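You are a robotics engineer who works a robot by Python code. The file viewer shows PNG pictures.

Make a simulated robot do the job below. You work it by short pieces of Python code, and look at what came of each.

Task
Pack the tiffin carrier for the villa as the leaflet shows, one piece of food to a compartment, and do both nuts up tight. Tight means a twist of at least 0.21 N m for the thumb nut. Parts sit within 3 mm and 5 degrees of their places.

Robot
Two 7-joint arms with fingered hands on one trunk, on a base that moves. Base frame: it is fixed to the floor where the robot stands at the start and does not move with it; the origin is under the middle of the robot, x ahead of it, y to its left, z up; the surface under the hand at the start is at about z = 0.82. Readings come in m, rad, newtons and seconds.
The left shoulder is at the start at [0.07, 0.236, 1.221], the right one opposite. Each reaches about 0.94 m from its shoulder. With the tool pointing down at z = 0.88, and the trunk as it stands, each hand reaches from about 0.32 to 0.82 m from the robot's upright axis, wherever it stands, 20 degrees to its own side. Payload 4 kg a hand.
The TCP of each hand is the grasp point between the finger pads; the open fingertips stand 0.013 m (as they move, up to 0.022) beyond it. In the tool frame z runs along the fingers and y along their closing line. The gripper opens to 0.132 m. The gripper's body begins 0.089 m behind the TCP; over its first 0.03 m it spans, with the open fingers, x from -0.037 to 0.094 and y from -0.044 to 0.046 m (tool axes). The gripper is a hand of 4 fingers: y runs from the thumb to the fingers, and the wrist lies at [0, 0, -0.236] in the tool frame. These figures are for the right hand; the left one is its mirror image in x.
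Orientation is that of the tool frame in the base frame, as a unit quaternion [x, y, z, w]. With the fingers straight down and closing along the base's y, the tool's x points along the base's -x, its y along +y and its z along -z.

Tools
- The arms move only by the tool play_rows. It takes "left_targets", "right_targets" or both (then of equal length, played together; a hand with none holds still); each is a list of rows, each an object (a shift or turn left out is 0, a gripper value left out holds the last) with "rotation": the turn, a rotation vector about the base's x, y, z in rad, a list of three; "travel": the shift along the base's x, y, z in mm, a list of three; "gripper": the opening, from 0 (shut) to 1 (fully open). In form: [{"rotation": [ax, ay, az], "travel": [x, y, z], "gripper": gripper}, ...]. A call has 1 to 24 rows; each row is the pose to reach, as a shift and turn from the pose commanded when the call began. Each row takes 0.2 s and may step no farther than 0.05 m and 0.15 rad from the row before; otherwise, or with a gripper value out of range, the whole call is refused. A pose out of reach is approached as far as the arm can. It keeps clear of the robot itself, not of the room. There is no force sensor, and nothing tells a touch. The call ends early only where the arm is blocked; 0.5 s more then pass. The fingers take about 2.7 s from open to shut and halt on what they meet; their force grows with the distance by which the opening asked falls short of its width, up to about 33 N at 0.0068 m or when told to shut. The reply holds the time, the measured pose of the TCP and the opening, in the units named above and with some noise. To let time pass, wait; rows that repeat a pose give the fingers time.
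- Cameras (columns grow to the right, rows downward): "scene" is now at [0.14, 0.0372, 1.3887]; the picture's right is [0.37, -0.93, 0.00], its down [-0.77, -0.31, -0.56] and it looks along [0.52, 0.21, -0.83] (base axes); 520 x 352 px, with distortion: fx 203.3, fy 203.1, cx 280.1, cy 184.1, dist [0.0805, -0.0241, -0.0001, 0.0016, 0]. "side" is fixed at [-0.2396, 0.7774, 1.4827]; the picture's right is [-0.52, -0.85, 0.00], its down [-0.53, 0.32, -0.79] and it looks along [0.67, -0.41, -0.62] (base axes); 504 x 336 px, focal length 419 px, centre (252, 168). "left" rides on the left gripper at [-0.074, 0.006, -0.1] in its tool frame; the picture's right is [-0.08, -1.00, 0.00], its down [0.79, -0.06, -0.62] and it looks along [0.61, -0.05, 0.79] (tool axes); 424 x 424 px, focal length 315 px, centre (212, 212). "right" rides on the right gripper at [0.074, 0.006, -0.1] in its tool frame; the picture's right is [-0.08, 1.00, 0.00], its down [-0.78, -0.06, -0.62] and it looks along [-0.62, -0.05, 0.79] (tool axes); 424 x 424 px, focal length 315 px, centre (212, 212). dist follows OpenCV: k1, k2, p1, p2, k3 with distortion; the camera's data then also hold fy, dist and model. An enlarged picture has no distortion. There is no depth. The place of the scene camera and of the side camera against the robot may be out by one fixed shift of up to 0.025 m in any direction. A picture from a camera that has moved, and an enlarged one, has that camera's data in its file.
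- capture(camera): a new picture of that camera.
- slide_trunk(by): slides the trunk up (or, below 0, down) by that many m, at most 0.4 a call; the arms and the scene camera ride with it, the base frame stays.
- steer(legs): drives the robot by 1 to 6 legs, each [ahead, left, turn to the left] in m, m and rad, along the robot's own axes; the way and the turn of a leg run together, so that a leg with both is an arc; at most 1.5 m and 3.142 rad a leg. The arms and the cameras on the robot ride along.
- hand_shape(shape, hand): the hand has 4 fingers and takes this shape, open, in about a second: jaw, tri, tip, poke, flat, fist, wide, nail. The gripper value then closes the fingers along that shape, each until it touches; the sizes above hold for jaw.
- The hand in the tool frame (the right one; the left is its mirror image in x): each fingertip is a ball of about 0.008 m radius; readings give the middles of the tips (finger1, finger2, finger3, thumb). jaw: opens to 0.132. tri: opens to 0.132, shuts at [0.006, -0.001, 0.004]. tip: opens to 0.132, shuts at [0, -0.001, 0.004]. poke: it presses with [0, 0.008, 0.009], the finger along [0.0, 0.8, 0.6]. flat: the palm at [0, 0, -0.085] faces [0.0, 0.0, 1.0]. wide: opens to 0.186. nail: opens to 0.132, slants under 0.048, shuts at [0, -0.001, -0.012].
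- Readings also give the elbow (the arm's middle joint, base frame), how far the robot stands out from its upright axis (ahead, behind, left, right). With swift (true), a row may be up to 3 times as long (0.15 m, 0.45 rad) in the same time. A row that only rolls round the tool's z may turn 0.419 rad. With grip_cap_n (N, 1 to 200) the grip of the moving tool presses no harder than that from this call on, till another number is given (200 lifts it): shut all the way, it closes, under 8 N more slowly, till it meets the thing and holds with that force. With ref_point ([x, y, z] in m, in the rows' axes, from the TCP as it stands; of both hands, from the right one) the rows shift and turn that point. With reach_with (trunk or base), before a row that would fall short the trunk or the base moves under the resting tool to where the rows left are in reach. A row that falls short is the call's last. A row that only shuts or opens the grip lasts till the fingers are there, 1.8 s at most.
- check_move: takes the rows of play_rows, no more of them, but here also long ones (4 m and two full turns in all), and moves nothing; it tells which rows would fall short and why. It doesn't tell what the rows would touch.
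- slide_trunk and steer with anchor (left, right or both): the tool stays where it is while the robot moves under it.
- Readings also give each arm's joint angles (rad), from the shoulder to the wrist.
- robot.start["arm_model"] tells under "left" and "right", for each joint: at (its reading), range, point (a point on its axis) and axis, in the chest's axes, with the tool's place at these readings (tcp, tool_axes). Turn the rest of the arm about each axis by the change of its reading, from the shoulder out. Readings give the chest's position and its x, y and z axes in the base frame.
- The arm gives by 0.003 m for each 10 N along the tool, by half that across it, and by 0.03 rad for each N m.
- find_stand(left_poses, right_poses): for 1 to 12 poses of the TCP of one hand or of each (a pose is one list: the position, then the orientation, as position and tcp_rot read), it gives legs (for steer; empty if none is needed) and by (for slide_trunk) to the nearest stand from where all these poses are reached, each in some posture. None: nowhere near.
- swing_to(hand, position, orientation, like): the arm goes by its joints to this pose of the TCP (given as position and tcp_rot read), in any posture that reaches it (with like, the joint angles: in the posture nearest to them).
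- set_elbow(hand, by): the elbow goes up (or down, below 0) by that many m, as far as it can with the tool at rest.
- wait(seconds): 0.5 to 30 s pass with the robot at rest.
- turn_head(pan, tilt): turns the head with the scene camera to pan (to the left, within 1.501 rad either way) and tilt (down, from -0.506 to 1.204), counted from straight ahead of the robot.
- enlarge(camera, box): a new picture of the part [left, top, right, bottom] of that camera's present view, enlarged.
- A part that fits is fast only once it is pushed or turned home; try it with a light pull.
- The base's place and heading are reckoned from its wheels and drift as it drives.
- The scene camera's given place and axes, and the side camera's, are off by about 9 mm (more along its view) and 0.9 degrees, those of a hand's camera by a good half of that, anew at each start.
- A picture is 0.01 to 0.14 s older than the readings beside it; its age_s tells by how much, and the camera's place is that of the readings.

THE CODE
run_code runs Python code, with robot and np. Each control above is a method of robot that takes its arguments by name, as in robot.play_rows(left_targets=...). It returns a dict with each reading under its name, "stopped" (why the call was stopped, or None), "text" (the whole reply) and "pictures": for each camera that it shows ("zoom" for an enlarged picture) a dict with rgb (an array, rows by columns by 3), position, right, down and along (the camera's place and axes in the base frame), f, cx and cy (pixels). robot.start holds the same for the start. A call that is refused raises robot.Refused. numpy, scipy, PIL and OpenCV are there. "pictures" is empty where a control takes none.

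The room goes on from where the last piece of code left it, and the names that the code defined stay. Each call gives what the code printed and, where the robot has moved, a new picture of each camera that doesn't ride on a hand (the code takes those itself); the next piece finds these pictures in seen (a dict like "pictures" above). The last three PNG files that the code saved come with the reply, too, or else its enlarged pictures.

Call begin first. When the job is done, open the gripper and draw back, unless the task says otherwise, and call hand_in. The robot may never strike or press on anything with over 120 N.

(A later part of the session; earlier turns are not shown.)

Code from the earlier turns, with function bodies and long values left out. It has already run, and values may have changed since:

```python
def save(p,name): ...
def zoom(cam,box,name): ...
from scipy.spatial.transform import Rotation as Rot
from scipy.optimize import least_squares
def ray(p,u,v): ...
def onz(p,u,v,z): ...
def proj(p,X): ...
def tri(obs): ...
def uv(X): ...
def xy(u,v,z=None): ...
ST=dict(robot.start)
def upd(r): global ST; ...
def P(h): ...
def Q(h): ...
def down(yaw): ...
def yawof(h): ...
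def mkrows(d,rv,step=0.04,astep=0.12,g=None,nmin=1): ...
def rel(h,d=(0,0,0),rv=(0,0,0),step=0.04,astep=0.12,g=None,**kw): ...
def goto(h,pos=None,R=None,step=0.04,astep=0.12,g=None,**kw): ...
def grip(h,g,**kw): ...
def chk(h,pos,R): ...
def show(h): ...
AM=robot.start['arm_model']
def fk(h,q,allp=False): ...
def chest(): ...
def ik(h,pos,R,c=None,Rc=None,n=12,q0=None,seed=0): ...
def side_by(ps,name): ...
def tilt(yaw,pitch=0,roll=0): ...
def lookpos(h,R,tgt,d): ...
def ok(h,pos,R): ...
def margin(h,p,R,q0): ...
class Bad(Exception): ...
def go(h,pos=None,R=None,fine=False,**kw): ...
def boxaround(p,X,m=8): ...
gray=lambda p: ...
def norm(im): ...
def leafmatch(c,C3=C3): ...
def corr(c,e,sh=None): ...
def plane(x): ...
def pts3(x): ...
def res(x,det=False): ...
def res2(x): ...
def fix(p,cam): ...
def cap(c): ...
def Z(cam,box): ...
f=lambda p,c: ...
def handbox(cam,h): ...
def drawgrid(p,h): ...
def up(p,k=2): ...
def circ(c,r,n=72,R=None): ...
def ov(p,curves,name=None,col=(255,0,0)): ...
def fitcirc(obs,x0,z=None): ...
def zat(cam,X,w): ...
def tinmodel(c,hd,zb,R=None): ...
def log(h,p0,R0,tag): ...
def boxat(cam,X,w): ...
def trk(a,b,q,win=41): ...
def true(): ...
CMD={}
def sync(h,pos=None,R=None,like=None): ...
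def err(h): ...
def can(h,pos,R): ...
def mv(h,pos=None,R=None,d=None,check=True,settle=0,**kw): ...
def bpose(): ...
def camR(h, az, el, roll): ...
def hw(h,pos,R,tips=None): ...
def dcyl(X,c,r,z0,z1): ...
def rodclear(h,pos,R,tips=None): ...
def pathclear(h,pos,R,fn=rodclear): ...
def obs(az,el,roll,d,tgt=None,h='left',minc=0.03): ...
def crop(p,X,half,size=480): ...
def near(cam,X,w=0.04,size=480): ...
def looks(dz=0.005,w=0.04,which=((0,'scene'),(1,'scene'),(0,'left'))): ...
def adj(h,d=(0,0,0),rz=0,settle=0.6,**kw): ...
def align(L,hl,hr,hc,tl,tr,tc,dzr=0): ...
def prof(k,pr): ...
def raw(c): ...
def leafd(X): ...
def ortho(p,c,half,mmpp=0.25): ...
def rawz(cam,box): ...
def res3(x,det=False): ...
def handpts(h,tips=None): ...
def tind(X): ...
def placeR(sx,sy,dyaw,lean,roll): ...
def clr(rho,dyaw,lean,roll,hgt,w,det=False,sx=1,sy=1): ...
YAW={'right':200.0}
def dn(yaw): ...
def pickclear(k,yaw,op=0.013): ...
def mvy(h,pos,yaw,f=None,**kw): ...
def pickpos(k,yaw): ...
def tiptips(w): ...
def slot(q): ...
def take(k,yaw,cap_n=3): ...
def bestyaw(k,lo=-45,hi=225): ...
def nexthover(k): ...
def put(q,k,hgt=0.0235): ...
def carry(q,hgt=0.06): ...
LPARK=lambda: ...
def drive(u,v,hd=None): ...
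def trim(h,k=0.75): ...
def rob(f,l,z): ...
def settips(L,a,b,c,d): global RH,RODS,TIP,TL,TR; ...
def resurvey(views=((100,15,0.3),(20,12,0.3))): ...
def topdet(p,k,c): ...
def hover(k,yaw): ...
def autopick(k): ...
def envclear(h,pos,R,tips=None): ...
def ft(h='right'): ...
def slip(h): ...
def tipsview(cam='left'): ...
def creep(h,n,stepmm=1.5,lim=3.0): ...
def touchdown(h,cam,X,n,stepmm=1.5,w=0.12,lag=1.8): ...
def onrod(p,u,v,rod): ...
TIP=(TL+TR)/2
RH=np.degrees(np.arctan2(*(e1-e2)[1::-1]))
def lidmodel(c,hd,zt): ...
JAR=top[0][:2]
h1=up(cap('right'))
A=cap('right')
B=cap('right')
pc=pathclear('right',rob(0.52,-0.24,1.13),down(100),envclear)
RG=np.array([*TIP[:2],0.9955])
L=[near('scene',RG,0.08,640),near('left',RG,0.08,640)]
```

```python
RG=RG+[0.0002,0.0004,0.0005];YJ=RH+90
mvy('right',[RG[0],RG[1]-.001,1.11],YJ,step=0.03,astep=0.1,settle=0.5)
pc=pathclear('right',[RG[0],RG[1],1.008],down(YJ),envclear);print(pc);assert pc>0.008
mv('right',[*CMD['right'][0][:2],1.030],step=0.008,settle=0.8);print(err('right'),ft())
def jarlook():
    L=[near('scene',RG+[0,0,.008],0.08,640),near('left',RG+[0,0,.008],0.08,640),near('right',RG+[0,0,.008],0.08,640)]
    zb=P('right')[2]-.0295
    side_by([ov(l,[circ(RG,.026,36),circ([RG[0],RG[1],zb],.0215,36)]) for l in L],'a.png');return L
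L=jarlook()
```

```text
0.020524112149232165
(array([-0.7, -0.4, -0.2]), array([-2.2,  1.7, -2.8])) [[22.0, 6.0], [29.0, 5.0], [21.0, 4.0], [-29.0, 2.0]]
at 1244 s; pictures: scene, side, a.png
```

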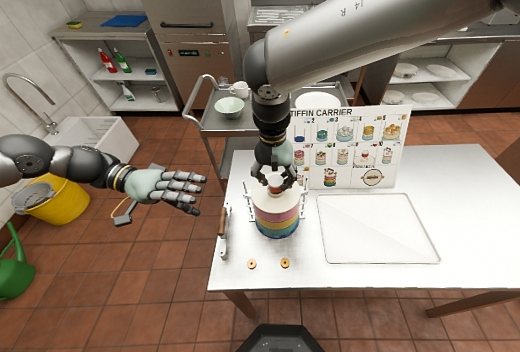

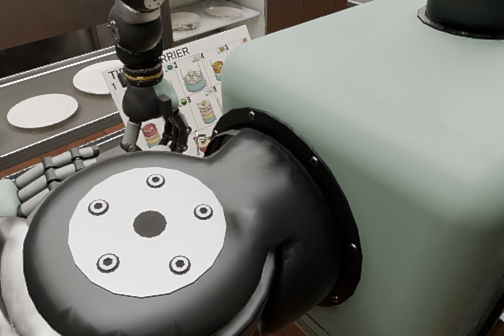

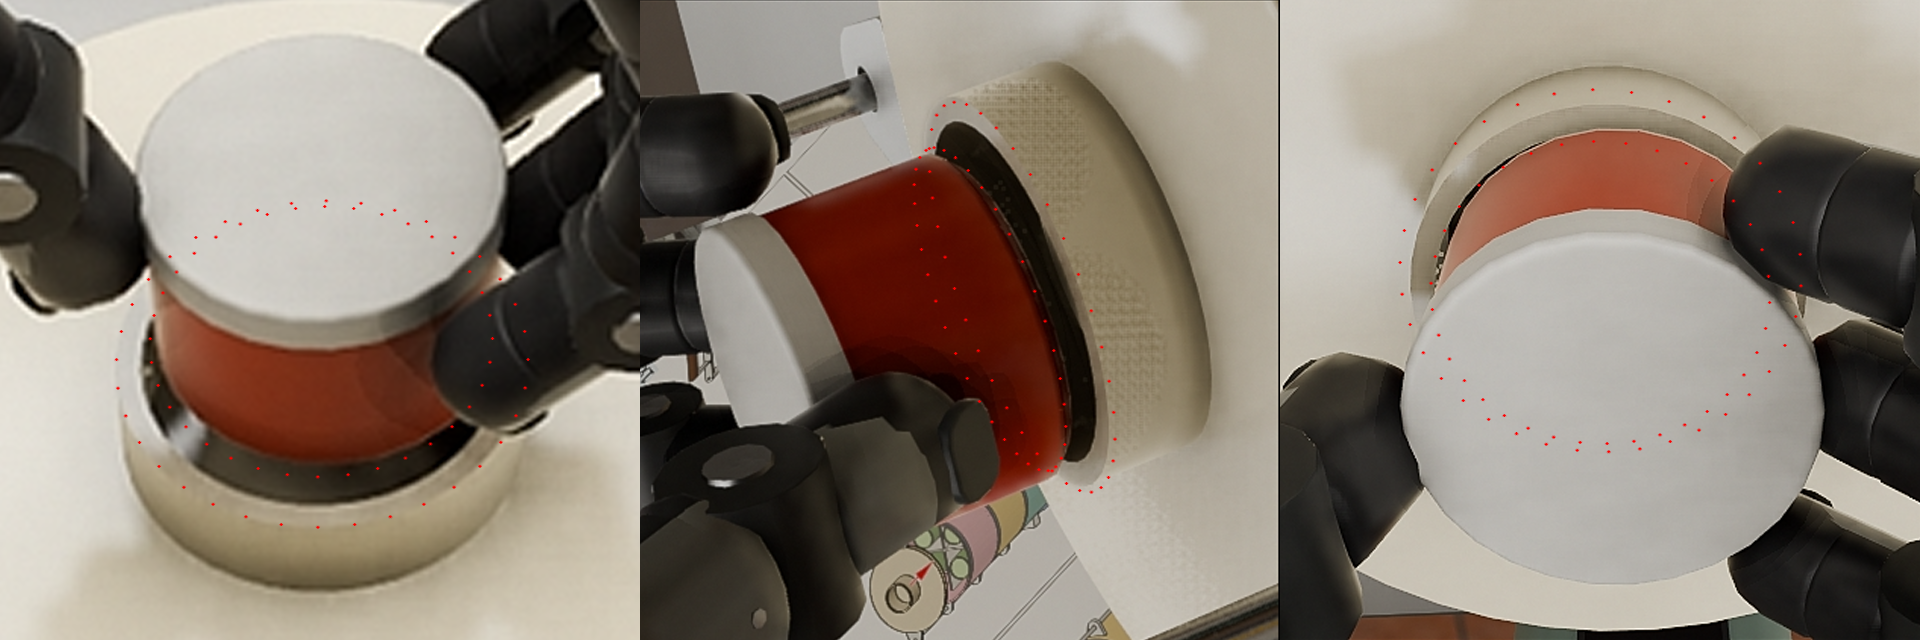

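```python
def duv(du,dv,dz=0): a=np.radians(RH-90);return (du*np.cos(a)-dv*np.sin(a),du*np.sin(a)+dv*np.cos(a),dz)
adj('right',duv(-2.2,0.3,-1.5),settle=0.8);print(err('right'))
L=jarlook()
```

```text
(array([ 0. , -0.1, -1. ]), array([-4.2,  1.5, -2.8]))
at 1245 s; pictures: scene, side, a.png
```

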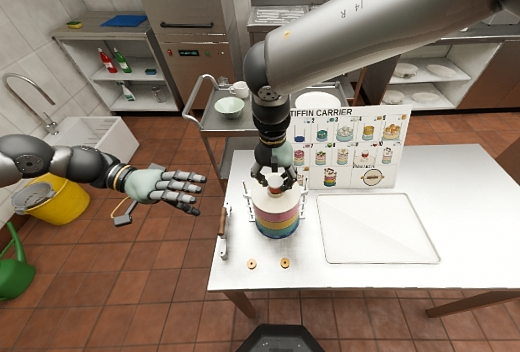

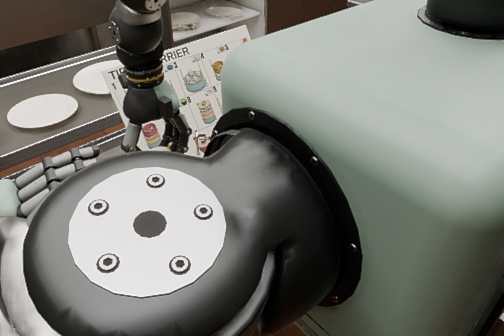

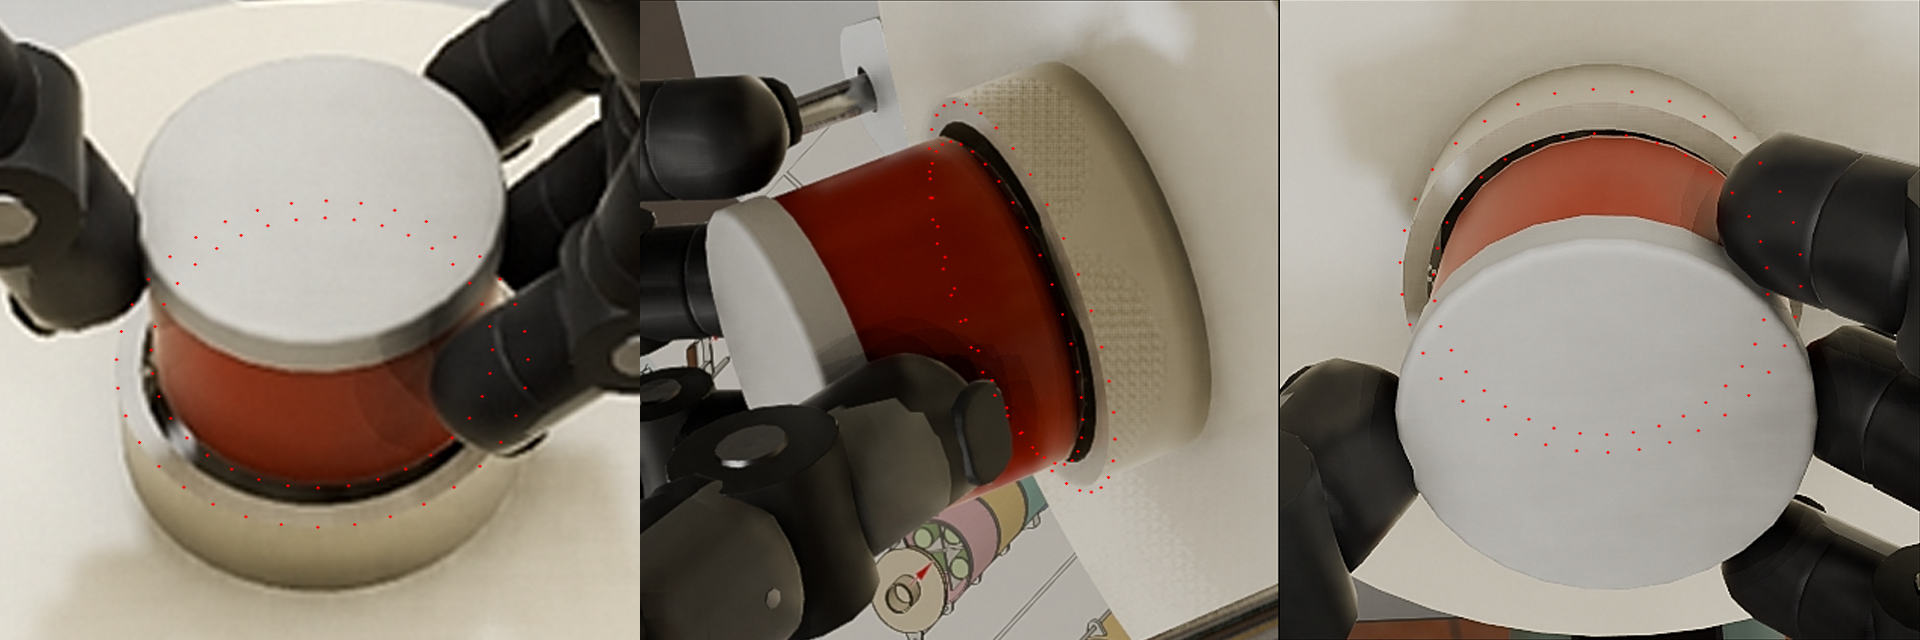

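```python
Xd=np.array([RG[0],RG[1],CMD['right'][0][2]-.006])+np.array(duv(-20.5,-8,0))/1000
ref=cap('right');ptsH=np.float32([[204,137],[160,150]])
assert creep('right',7,1.5,2.5)
Xd[2]=CMD['right'][0][2]-.006
A,B=touchdown('right','left',Xd,8,stepmm=1.2,w=0.07,lag=1.6)
side_by([A,B,near('scene',RG,0.09),cap('right')],'a.png')
```

```text
1.027 (array([ 0.3, -1.4,  0. ]), array([-4.2,  1.5, -2.8])) [0.04 0.04]
1.0255 (array([-0.7, -1.7,  0. ]), array([-6.2,  1.3,  1.1])) [-0.52  0.89]
1.024 (array([-1. ,  1.4,  0.4]), array([-4.2,  1.5, -0.8])) [-1.15  0.97]
1.0225 (array([-1.2,  0.2,  1.5]), array([-4.2,  1.5, -0.8])) [-1.09  0.76]
1.021 (array([-0.5,  0.5,  1.4]), array([-4.2,  1.5, -0.8])) [ 0.07 -0.5 ]
1.0195 (array([ 0.6,  1.8, -0.9]), array([-4.2,  1.5, -0.8])) [-0.53  0.39]
1.018 (array([-0.4,  1. , -1. ]), array([-4.2,  1.5, -0.8])) [-0.1 -0.3]
1.0168 cmd 1.2 moved 1.47 [ 0.3 -0.2 -0.5]
1.0156 cmd 2.4 moved 1.89 [-0.8 -1.   0.3]
1.0144 cmd 3.5999999999999996 moved 2.88 [-1.1 -0.8 -0.5]
1.0132 cmd 4.8 moved 4.14 [0.8 1.  1.2]
1.012 cmd 6.0 moved 4.54 [0.1 0.1 1.8]
1.0108 cmd 7.199999999999999 moved 5.06 [-0.4  0.8  0.3]
1.0096 cmd 8.4 moved 5.29 [-0.5  0.7  1. ]
at 1259 s; pictures: scene, side, a.png
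```

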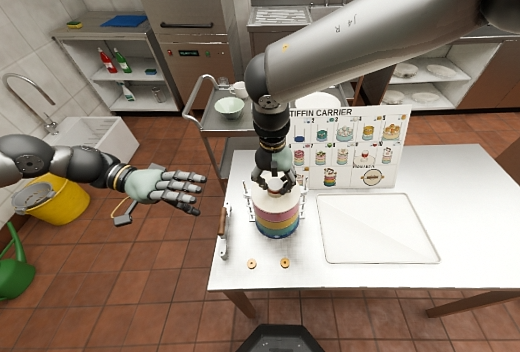

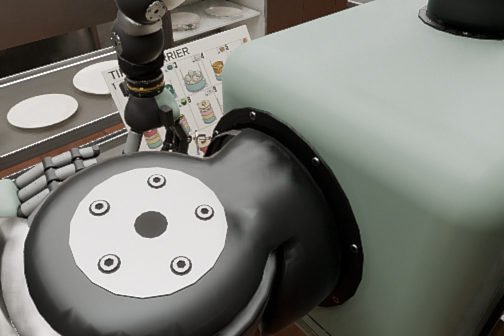

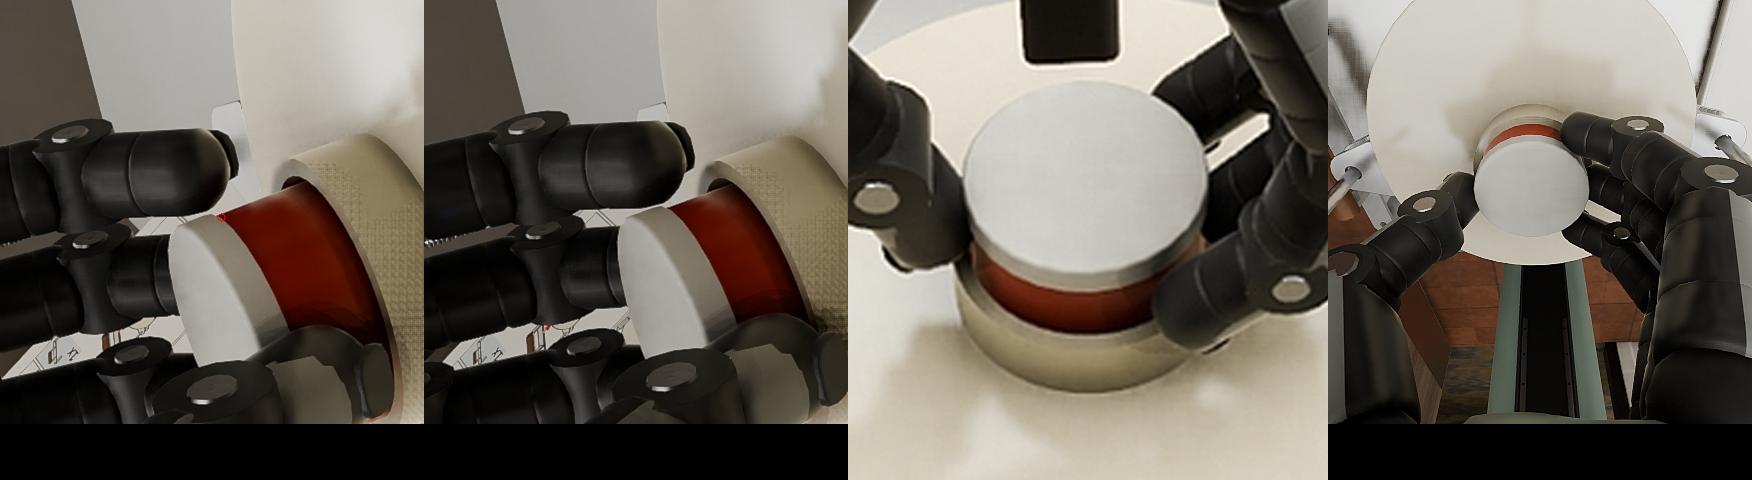

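```python
adj('right',(0,0,1.5))
grip('right',0.062/0.132);upd(robot.wait(seconds=0.8));print(ft())
mv('right',d=[0,0,0.04],step=0.008,settle=0.5)
mv('right',[*CMD['right'][0][:2],1.11],step=0.02)
mvy('right',xy(0.46,0.26,1.12),70);grip('right',1)
JT=RG+[0,0,0.0155]
a=ov(near('left',RG+[0,0,.005],0.09,640),[circ(JT,.0226,36),circ(RG,.026,36)]);b=ov(near('scene',RG+[0,0,.005],0.09,640),[circ(JT,.0226,36),circ(RG,.026,36)])
side_by([a,b],'a.png')
HC=np.array([0.312,0.752,0.87]);V=[]
mv('left',xy(0.42,0.78,1.12),down(170));YAW['left']=170
for yaw,pi,d in [(190,-15,0.30),(100,-5,0.28)]:
    R=tilt(yaw,pi);p=lookpos('left',R,HC,d);pc=pathclear('left',p,R,envclear);print(uv(p),p[2],pc,can('left',p,R)[:150]);assert pc>0.02
    mv('left',p,R,settle=0.8);V.append(up(cap('left')));YAW['left']=yaw
side_by(V,'b.png')
```

```text
[[39.0, 6.0], [40.0, 5.0], [37.0, 5.0], [-40.0, 4.0]]
[0.3632 0.6799] 1.030722876804351 0.07178386851443017 every row is in reach
left fingertips at the last pose, as now bent (base frame): [[0.241, 0.634, 1.044], [0.263, 0.639, 1.038], [0.285, 0.642, 1.032]
[0.4244 0.7753] 0.9993285314588198 0.07178386851443017 every row is in reach
left fingertips at the last pose, as now bent (base frame): [[0.192, 0.841, 1.009], [0.197, 0.818, 1.007], [0.2, 0.796, 1.005],
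at 1280 s; pictures: scene, side, a.png, b.png
```

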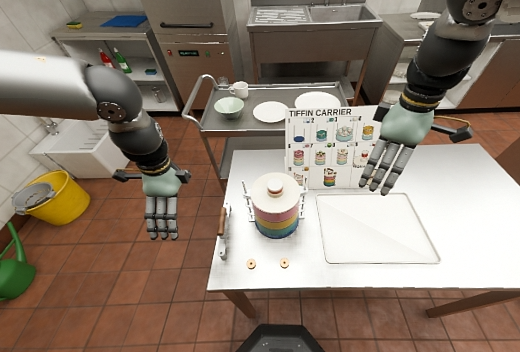

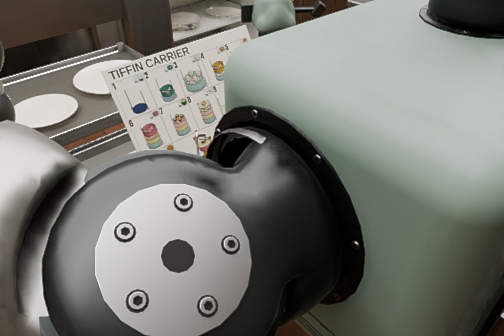

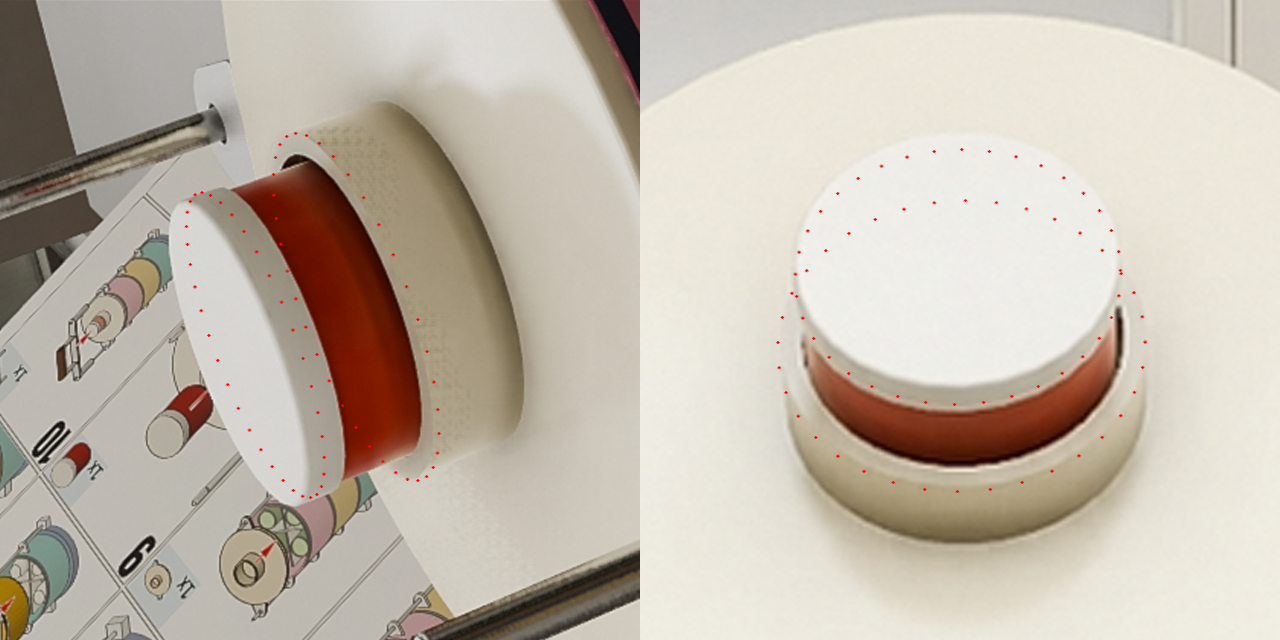

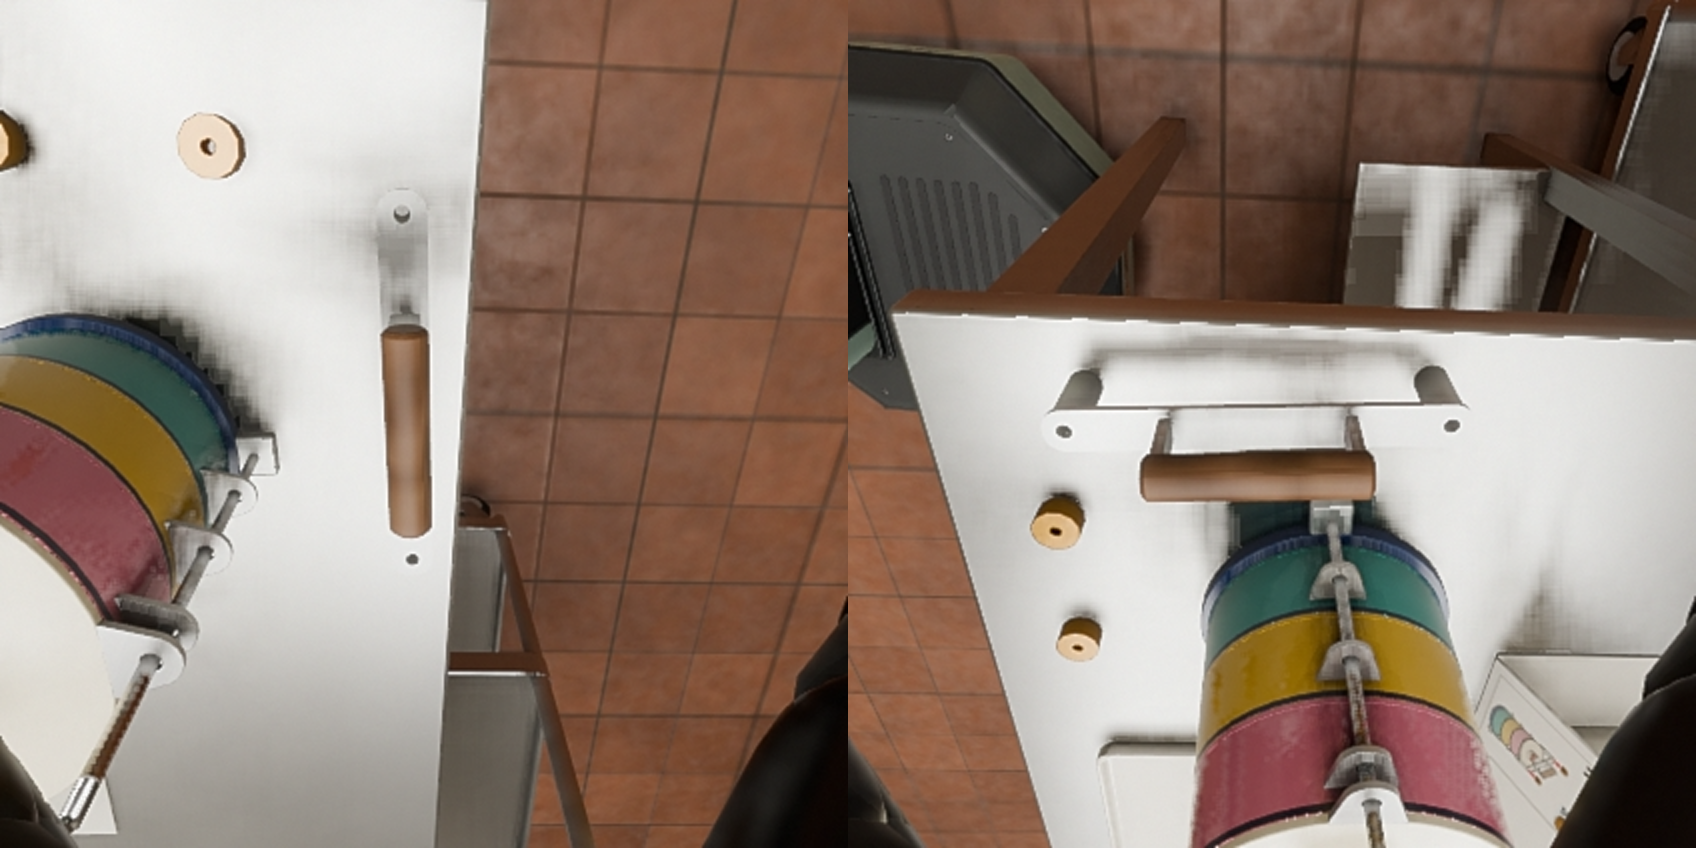

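```python
a=tri([(V[0],402,213),(V[1],1063-848,431)]);b=tri([(V[0],412,559),(V[1],1452-848,426)]);print(a,b,np.linalg.norm(a[0]-b[0]))
HA,HB_=a[0],b[0];HM=(HA+HB_)/2;hd=np.degrees(np.arctan2(*(HB_-HA)[1::-1]));print(HM,uv(HM),hd)
def raydist(p,u,v,A,B):
    o,d=ray(p,u,v);e=(B-A)/np.linalg.norm(B-A);n=np.cross(d,e);return (o-A)@n/np.linalg.norm(n)
def f(x):
    A=HA+[0,0,x[0]];B=HB_+[0,0,x[0]]
    return [abs(raydist(p,u,v,A,B))-x[1] for p,u,v in [(V[0],384,400),(V[0],430,400),(V[1],410,452),(V[1],410,501)]]
r=least_squares(f,[0.03,0.009],x_scale=0.01);print('grip dz,r',r.x,r.fun);GZ,GR=r.x
n1=tri([(V[0],208,146),(V[1],1056-848,531)]);print('nut1',n1,'nut2',onz(V[1],1077-848,648,n1[0][2]))
def handlemodel(A,B,zb):
    e=(B-A)/np.linalg.norm(B-A);M=(A+B)/2;t=np.linspace(-.045,.045,19)[:,None]
    return [circ(A,.0035,12),circ(B,.0035,12),circ([A[0],A[1],zb],.007,18),circ([B[0],B[1],zb],.007,18),M+t*e+[0,0,GZ]]
zz=up(zat('left',HM,0.22),2)
ov(zz,handlemodel(HA,HB_,0.820),'a.png');
side_by([near('left',n1[0],0.05,560),near('left',HA-[0,0,.02],0.07,560)],'b.png')
```

```text
(array([0.2237, 0.7248, 0.8629]), [0.0001, 0.0001]) (array([0.3939, 0.7684, 0.8631]), [0.0003, 0.0003]) 0.17577301167612375
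[0.3088 0.7466 0.863 ] [0.429  0.6846] 14.379517911884605
grip dz,r [0.0356 0.0097] [-0.0003  0.      0.0001  0.0001]
nut1 (array([0.2181, 0.6342, 0.8337]), [0.0002, 0.0002]) nut2 [0.2377 0.534  0.8337]
at 1280 s; pictures: a.png, b.png
```

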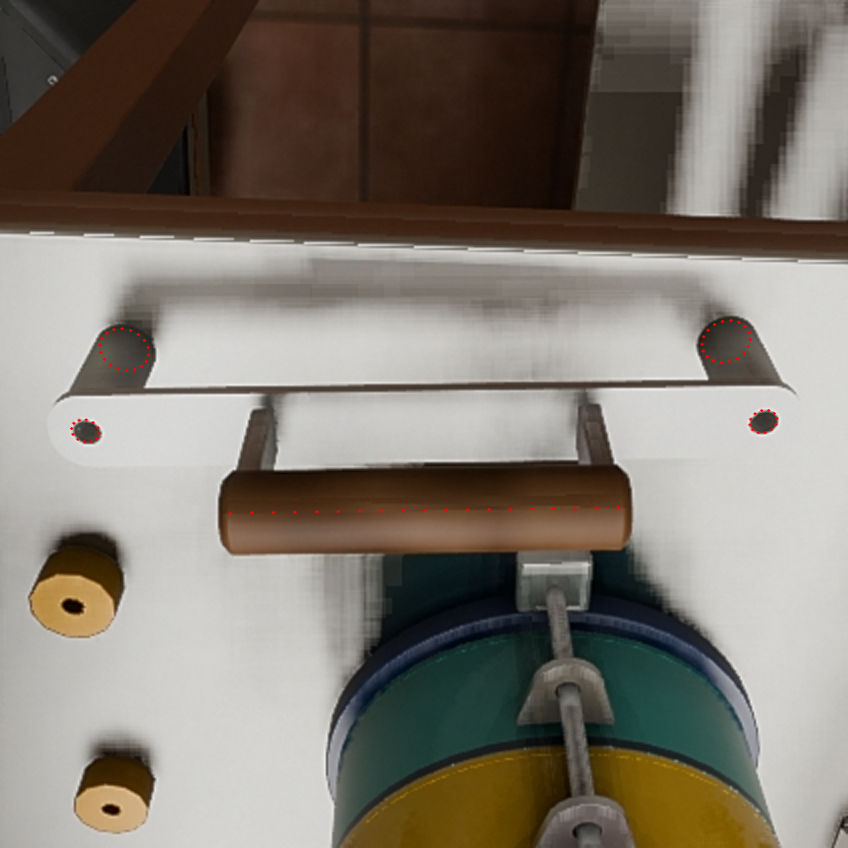

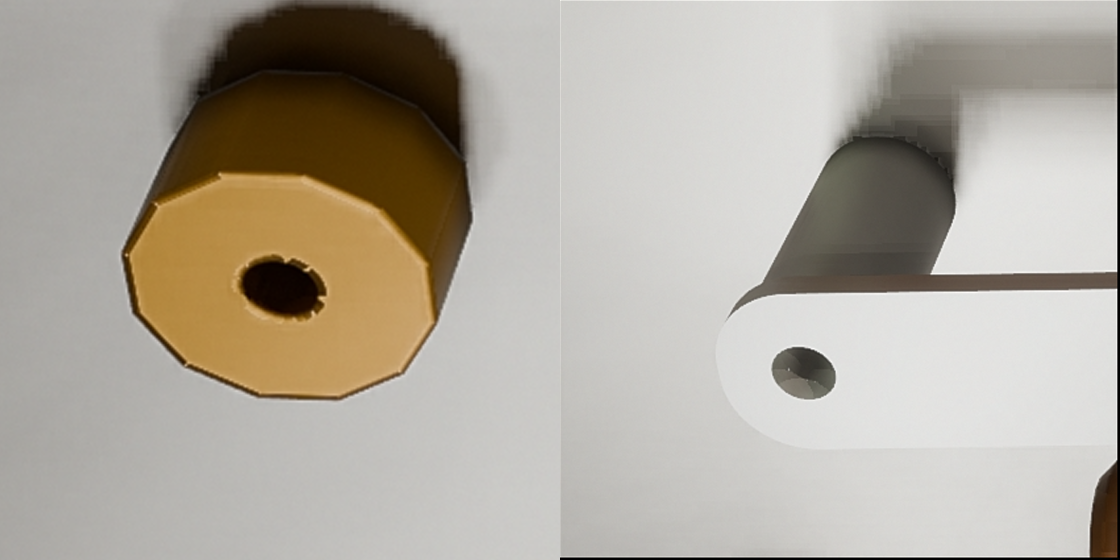

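```python
import inspect
S=cap('scene');Lc=cap('left');Rc=cap('right')
save(up(S,2),'a.png');side_by([Lc,Rc],'b.png')
side_by([zat('scene',np.r_[HM[:2],0.87],0.24)],'c.png')
show('left');show('right');print(CMD['left'][0],uv(CMD['left'][0]))
```

```text
left [0.2886 0.8351 0.9986] yaw 100.15 z [-0.0147  0.0852 -0.9963] w 0.1728 q [2.135, 0.777, -2.295, 2.084, -1.199, 0.162, -0.361] elbow [0.1027, 0.9923, 1.4287]
right [0.412  0.3317 1.1184] yaw 69.8 z [-0.0011  0.0016 -1.    ] w 0.1318 q [2.302, 0.698, -2.171, 1.922, -1.3, 0.473, 0.059] elbow [0.2377, 0.1017, 1.4804]
[0.2892 0.8353 0.9993] [0.4244 0.7753]
at 1280 s; pictures: a.png, b.png, c.png
```

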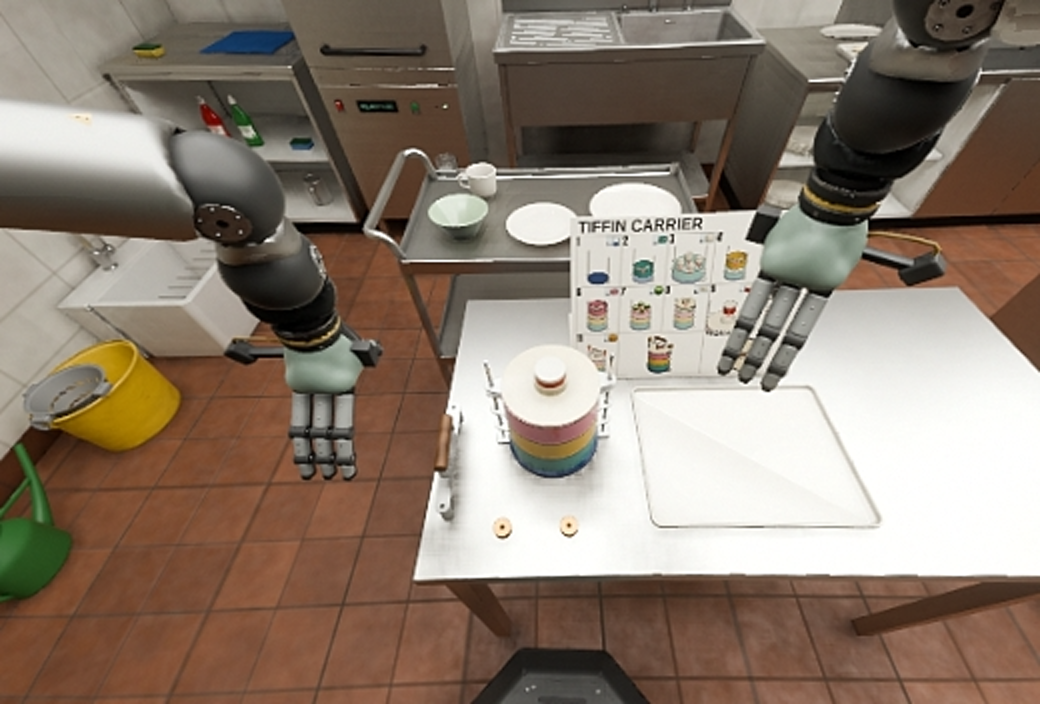

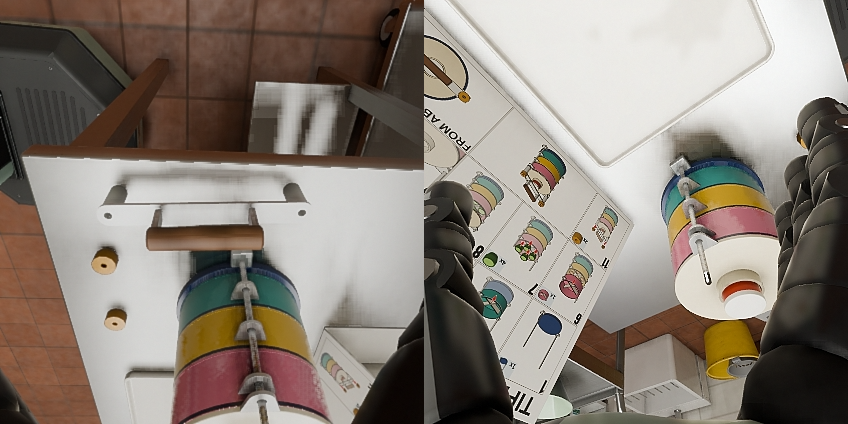

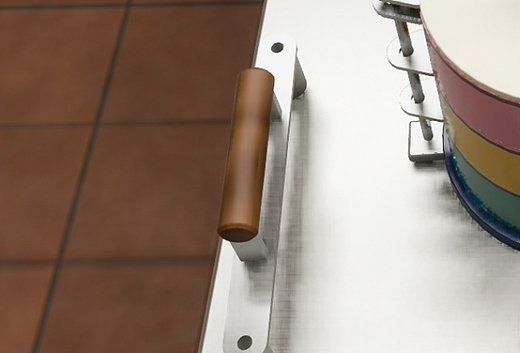

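```python
a=Z('scene',[280,100,410,190]);b=Z('right',[0,0,220,220])
save(up(a,2),'a.png');save(up(b,2),'b.png')
N1=np.array([0.2181,0.6342,0.8337]);N2=np.array([0.2377,0.5340,0.8337])
side_by([near('scene',N1,0.06),near('scene',N2,0.06),near('left',N1,0.06),near('left',N2,0.06)],'c.png')
print(ST.keys())
```

```text
dict_keys(['stopped', 'text', 'time', 'left_position', 'left_tcp_rot', 'left_grip_width', 'left_shape', 'left_fingertips', 'left_joint angles', 'left_elbow', 'right_position', 'right_tcp_rot', 'right_grip_width', 'right_shape', 'right_fingertips', 'right_joint angles', 'right_elbow', 'trunk travel left (down, up)', 'robot x, y, heading', 'stands out', 'chest position', 'chest axes', 'head pan, tilt', 'pictures', 'arm_model', "right joints allow a turn about the tool's z of", "left joints allow a turn about the tool's z of", 'left hand out of reach, approached as far as the arm can'])
at 1280 s; pictures: a.png, b.png, c.png
```

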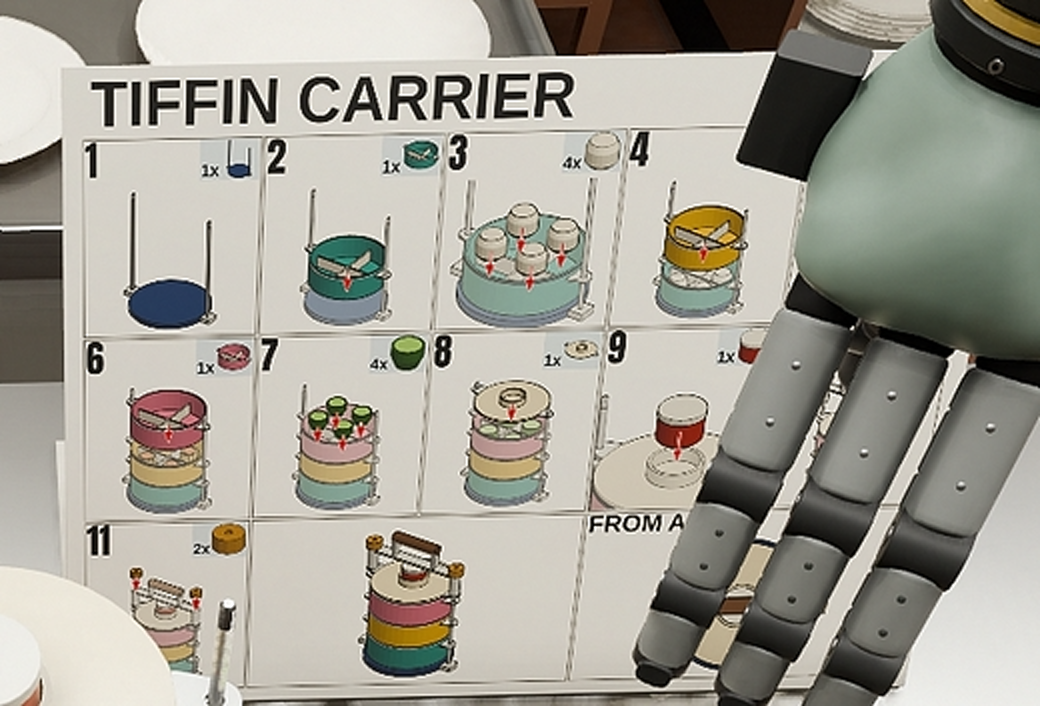

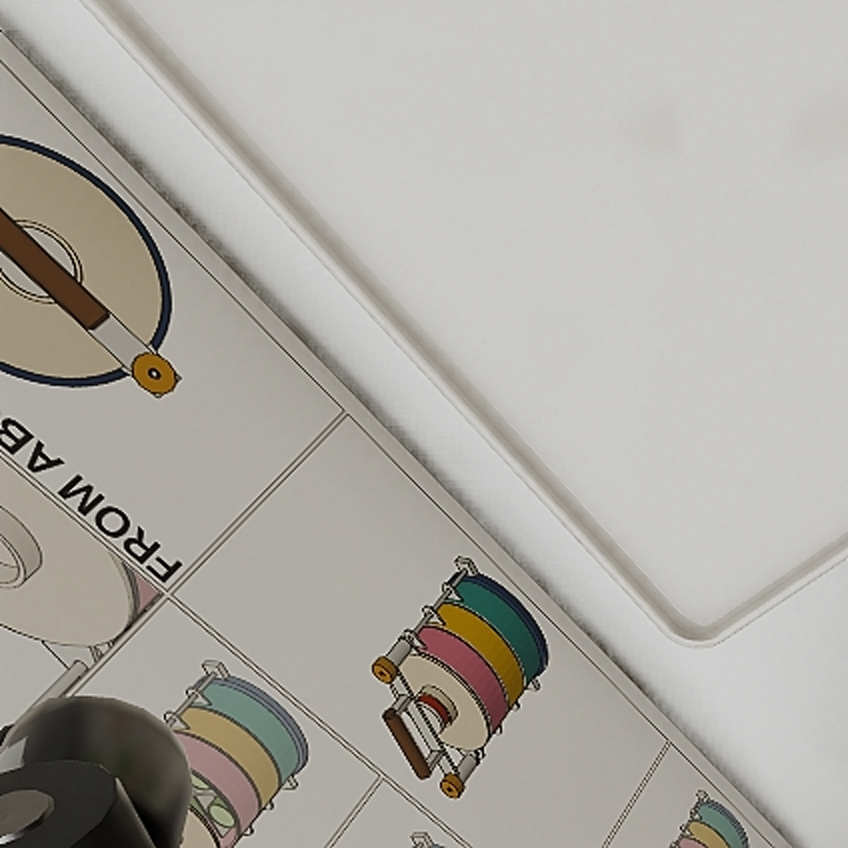

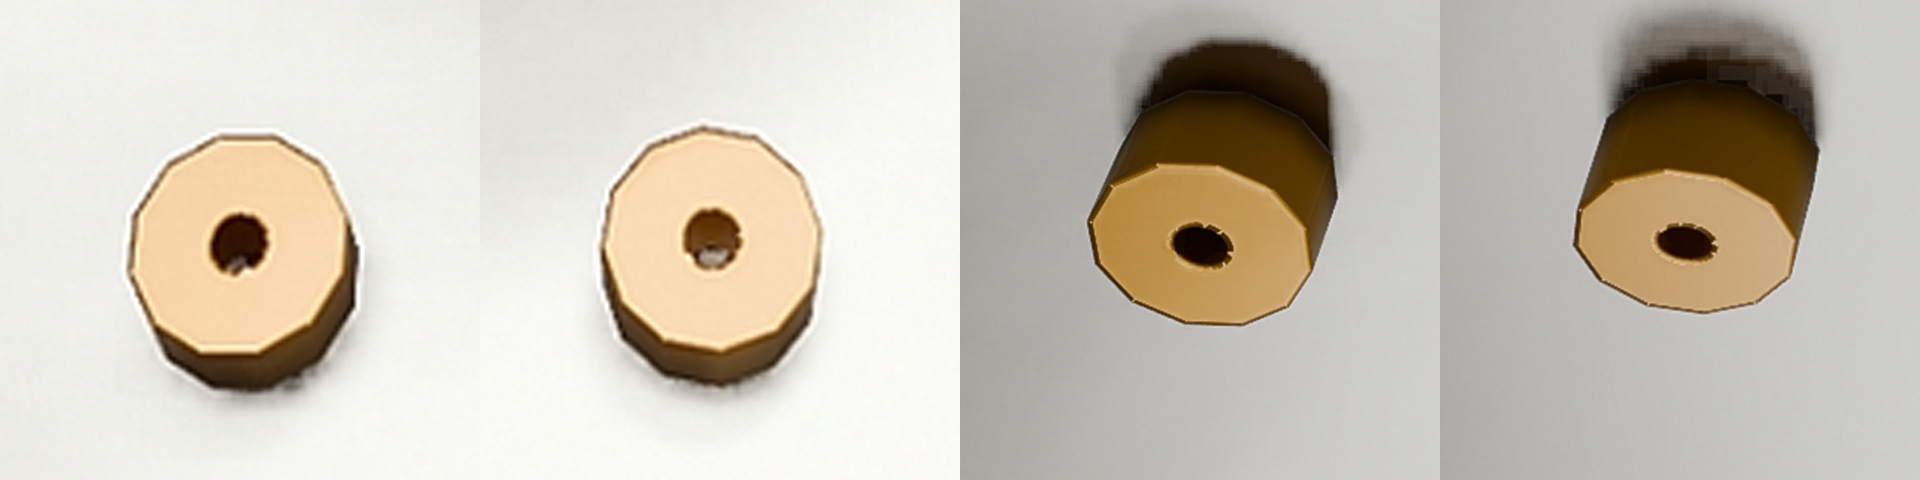

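```python
upd(robot.hand_shape(shape='jaw',hand='left'))
print(grip('left',0.40),ft('left'))
hd=14.4
for z in [0.9036,0.95,1.0,1.05,1.1,1.15]:
    p=np.r_[HM[:2],z];R=down(hd)
    print(z,round(envclear('left',p,R),4),can('left',p,R)[:150])
c,Rc_=chest()
for p,R in [(np.r_[HM[:2],0.9036],down(hd)),(np.r_[HM[:2],1.0],down(hd)),(np.r_[HM[:2],1.15],down(hd)),(np.r_[TIP[:2],1.15],down(RH)),(np.r_[TIP[:2],1.065],down(RH))]:
    print(margin('left',Rc_.T@(p-c),Rot.from_matrix(Rc_.T)*R,np.array(ST['left_joint angles'])))
print(AM['left']['range'])
```

```text
0.0474 [[31.0, 4.0], [31.0, 5.0], [31.0, 4.0], [-32.0, 3.0]]
0.9036 0.0367 every row is in reach
left fingertips at the last pose, as now bent (base frame): [[0.323, 0.782, 0.899], [0.301, 0.777, 0.899], [0.279, 0.771, 0.899]
0.95 0.0367 every row is in reach
left fingertips at the last pose, as now bent (base frame): [[0.323, 0.782, 0.945], [0.301, 0.777, 0.945], [0.279, 0.771, 0.945]
1.0 0.0367 every row is in reach
left fingertips at the last pose, as now bent (base frame): [[0.323, 0.782, 0.995], [0.301, 0.777, 0.995], [0.279, 0.771, 0.995]
1.05 0.0518 every row is in reach
left fingertips at the last pose, as now bent (base frame): [[0.323, 0.782, 1.045], [0.301, 0.777, 1.045], [0.279, 0.771, 1.045]
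1.1 0.0762 every row is in reach
left fingertips at the last pose, as now bent (base frame): [[0.323, 0.782, 1.095], [0.301, 0.777, 1.095], [0.279, 0.771, 1.095]
1.15 0.1155 every row is in reach
left fingertips at the last pose, as now bent (base frame): [[0.323, 0.782, 1.145], [0.301, 0.777, 1.145], [0.279, 0.771, 1.145]
(0.38758885565067547, array([ 1.7872,  0.6228, -2.1586,  1.9521, -1.0785, -0.0011, -1.7729]))
(0.3573491555781354, array([ 2.0662,  0.6263, -2.1957,  2.0526, -1.1087,  0.2087, -1.6999]))
(0.3178556773614576, array([ 2.4678,  0.5838, -2.2404,  2.0381, -1.1482,  0.5937, -1.7179]))
(0.41118182379355384, array([ 2.3324,  0.1165, -2.1544,  1.6416, -1.0385,  0.7204,  0.0073]))
(0.42585148325756395, array([ 2.147 ,  0.131 , -2.1398,  1.6734, -1.0299,  0.5196,  0.032 ]))
[[-1.15192, 2.96706], [-0.40143, 2.56563], [-2.56563, 2.56563], [0.03491, 2.51327], [-1.46608, 1.46608], [-2.00713, 2.00713], [-3.00197, 3.00197]]
at 1283 s; pictures: scene, side
```

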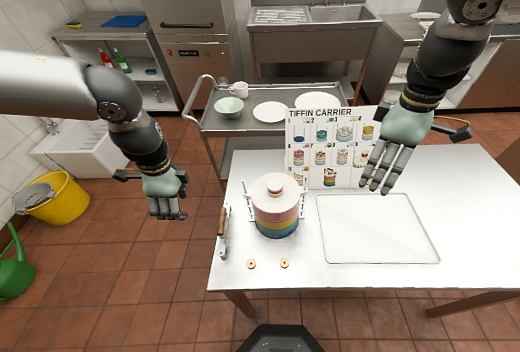

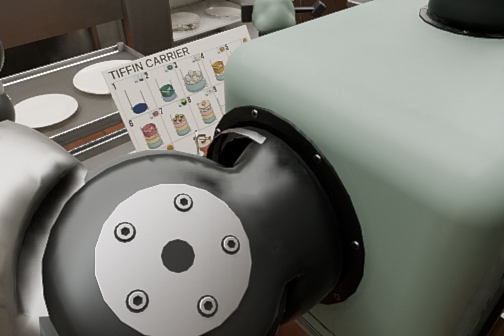

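```python
p=CMD['left'][0].copy()
print(pathclear('left',p,down(hd),envclear))
mv('left',p,down(hd));YAW['left']=hd
p=np.r_[HM[:2],0.96];print(pathclear('left',p,down(hd),envclear))
mv('left',p,down(hd),settle=0.8);print(err('left'));show('left')
Lc=cap('left');S=zat('scene',np.r_[HM[:2],0.9],0.26)
M=handlemodel(HA,HB_,0.82)
side_by([ov(up(Lc,2),M),ov(up(S,2),M)],'a.png')
```

```text
0.11087349747277037
0.036306677986099496
(array([ 0.7,  0.5, -0.5]), array([ 0. ,  0. , -4.6]))
left [0.3095 0.7471 0.9595] yaw 14.14 z [ 0.  0. -1.] w 0.0522 q [1.957, 0.623, -2.183, 2.032, -1.098, 0.115, -1.712] elbow [0.1598, 0.9555, 1.3979]
at 1288 s; pictures: scene, side, a.png
```

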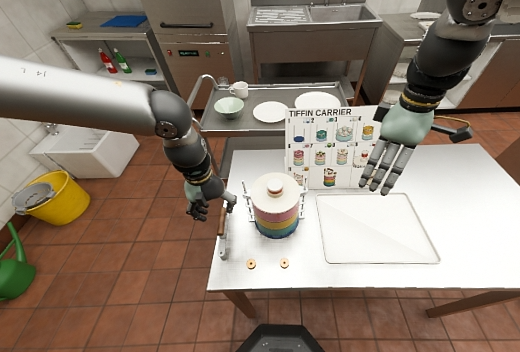

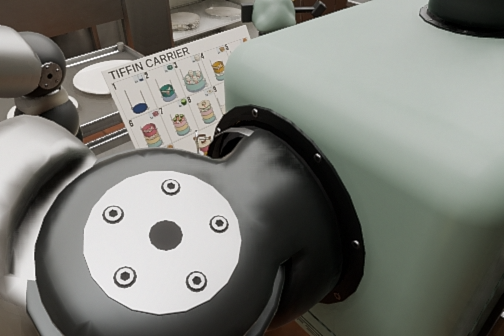

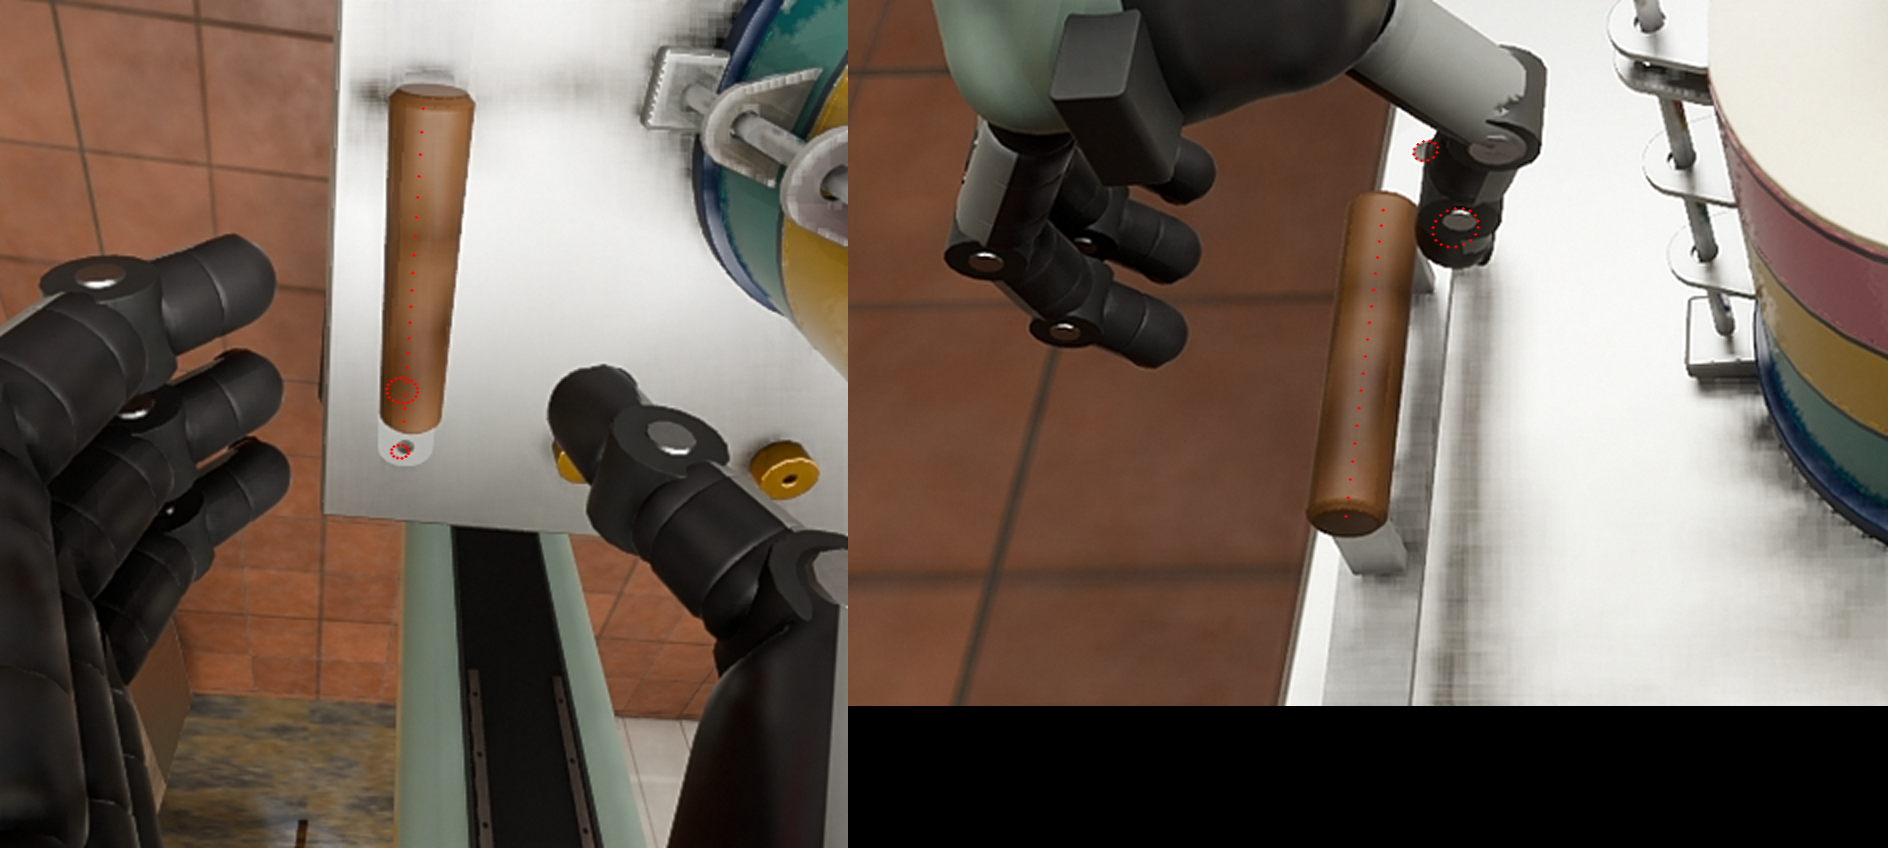

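```python
mv('left',np.r_[HM[:2],0.9033],settle=0.8,step=0.02);print(err('left'));print(ST['left_fingertips'])
Lc=cap('left');S=zat('scene',np.r_[HM[:2],0.89],0.26)
def gripmodel(A,B):
    e=(B-A)/np.linalg.norm(B-A);M=(A+B)/2;t=np.linspace(-.045,.045,19)[:,None];n=np.array([-e[1],e[0],0])
    return [M+t*e+[0,0,GZ]+s*n*GR for s in (-1,0,1)]
def tipmodel(h):
    return [P(h)+Q(h).apply(circ(t,0.008,24)) for t in ST[h+'_fingertips']]
M=gripmodel(HA,HB_)+tipmodel('left')
side_by([ov(up(Lc,2),M),ov(up(S,2),M)],'a.png')
```

```text
(array([-1.5, -1.8,  1.1]), array([ 0. ,  0. , -4.6]))
[[-0.0234, 0.0346, 0.0048], [0.0004, 0.034, 0.0049], [0.0231, 0.0334, 0.0054], [0.0002, -0.0366, 0.0045]]
at 1290 s; pictures: scene, side, a.png
```

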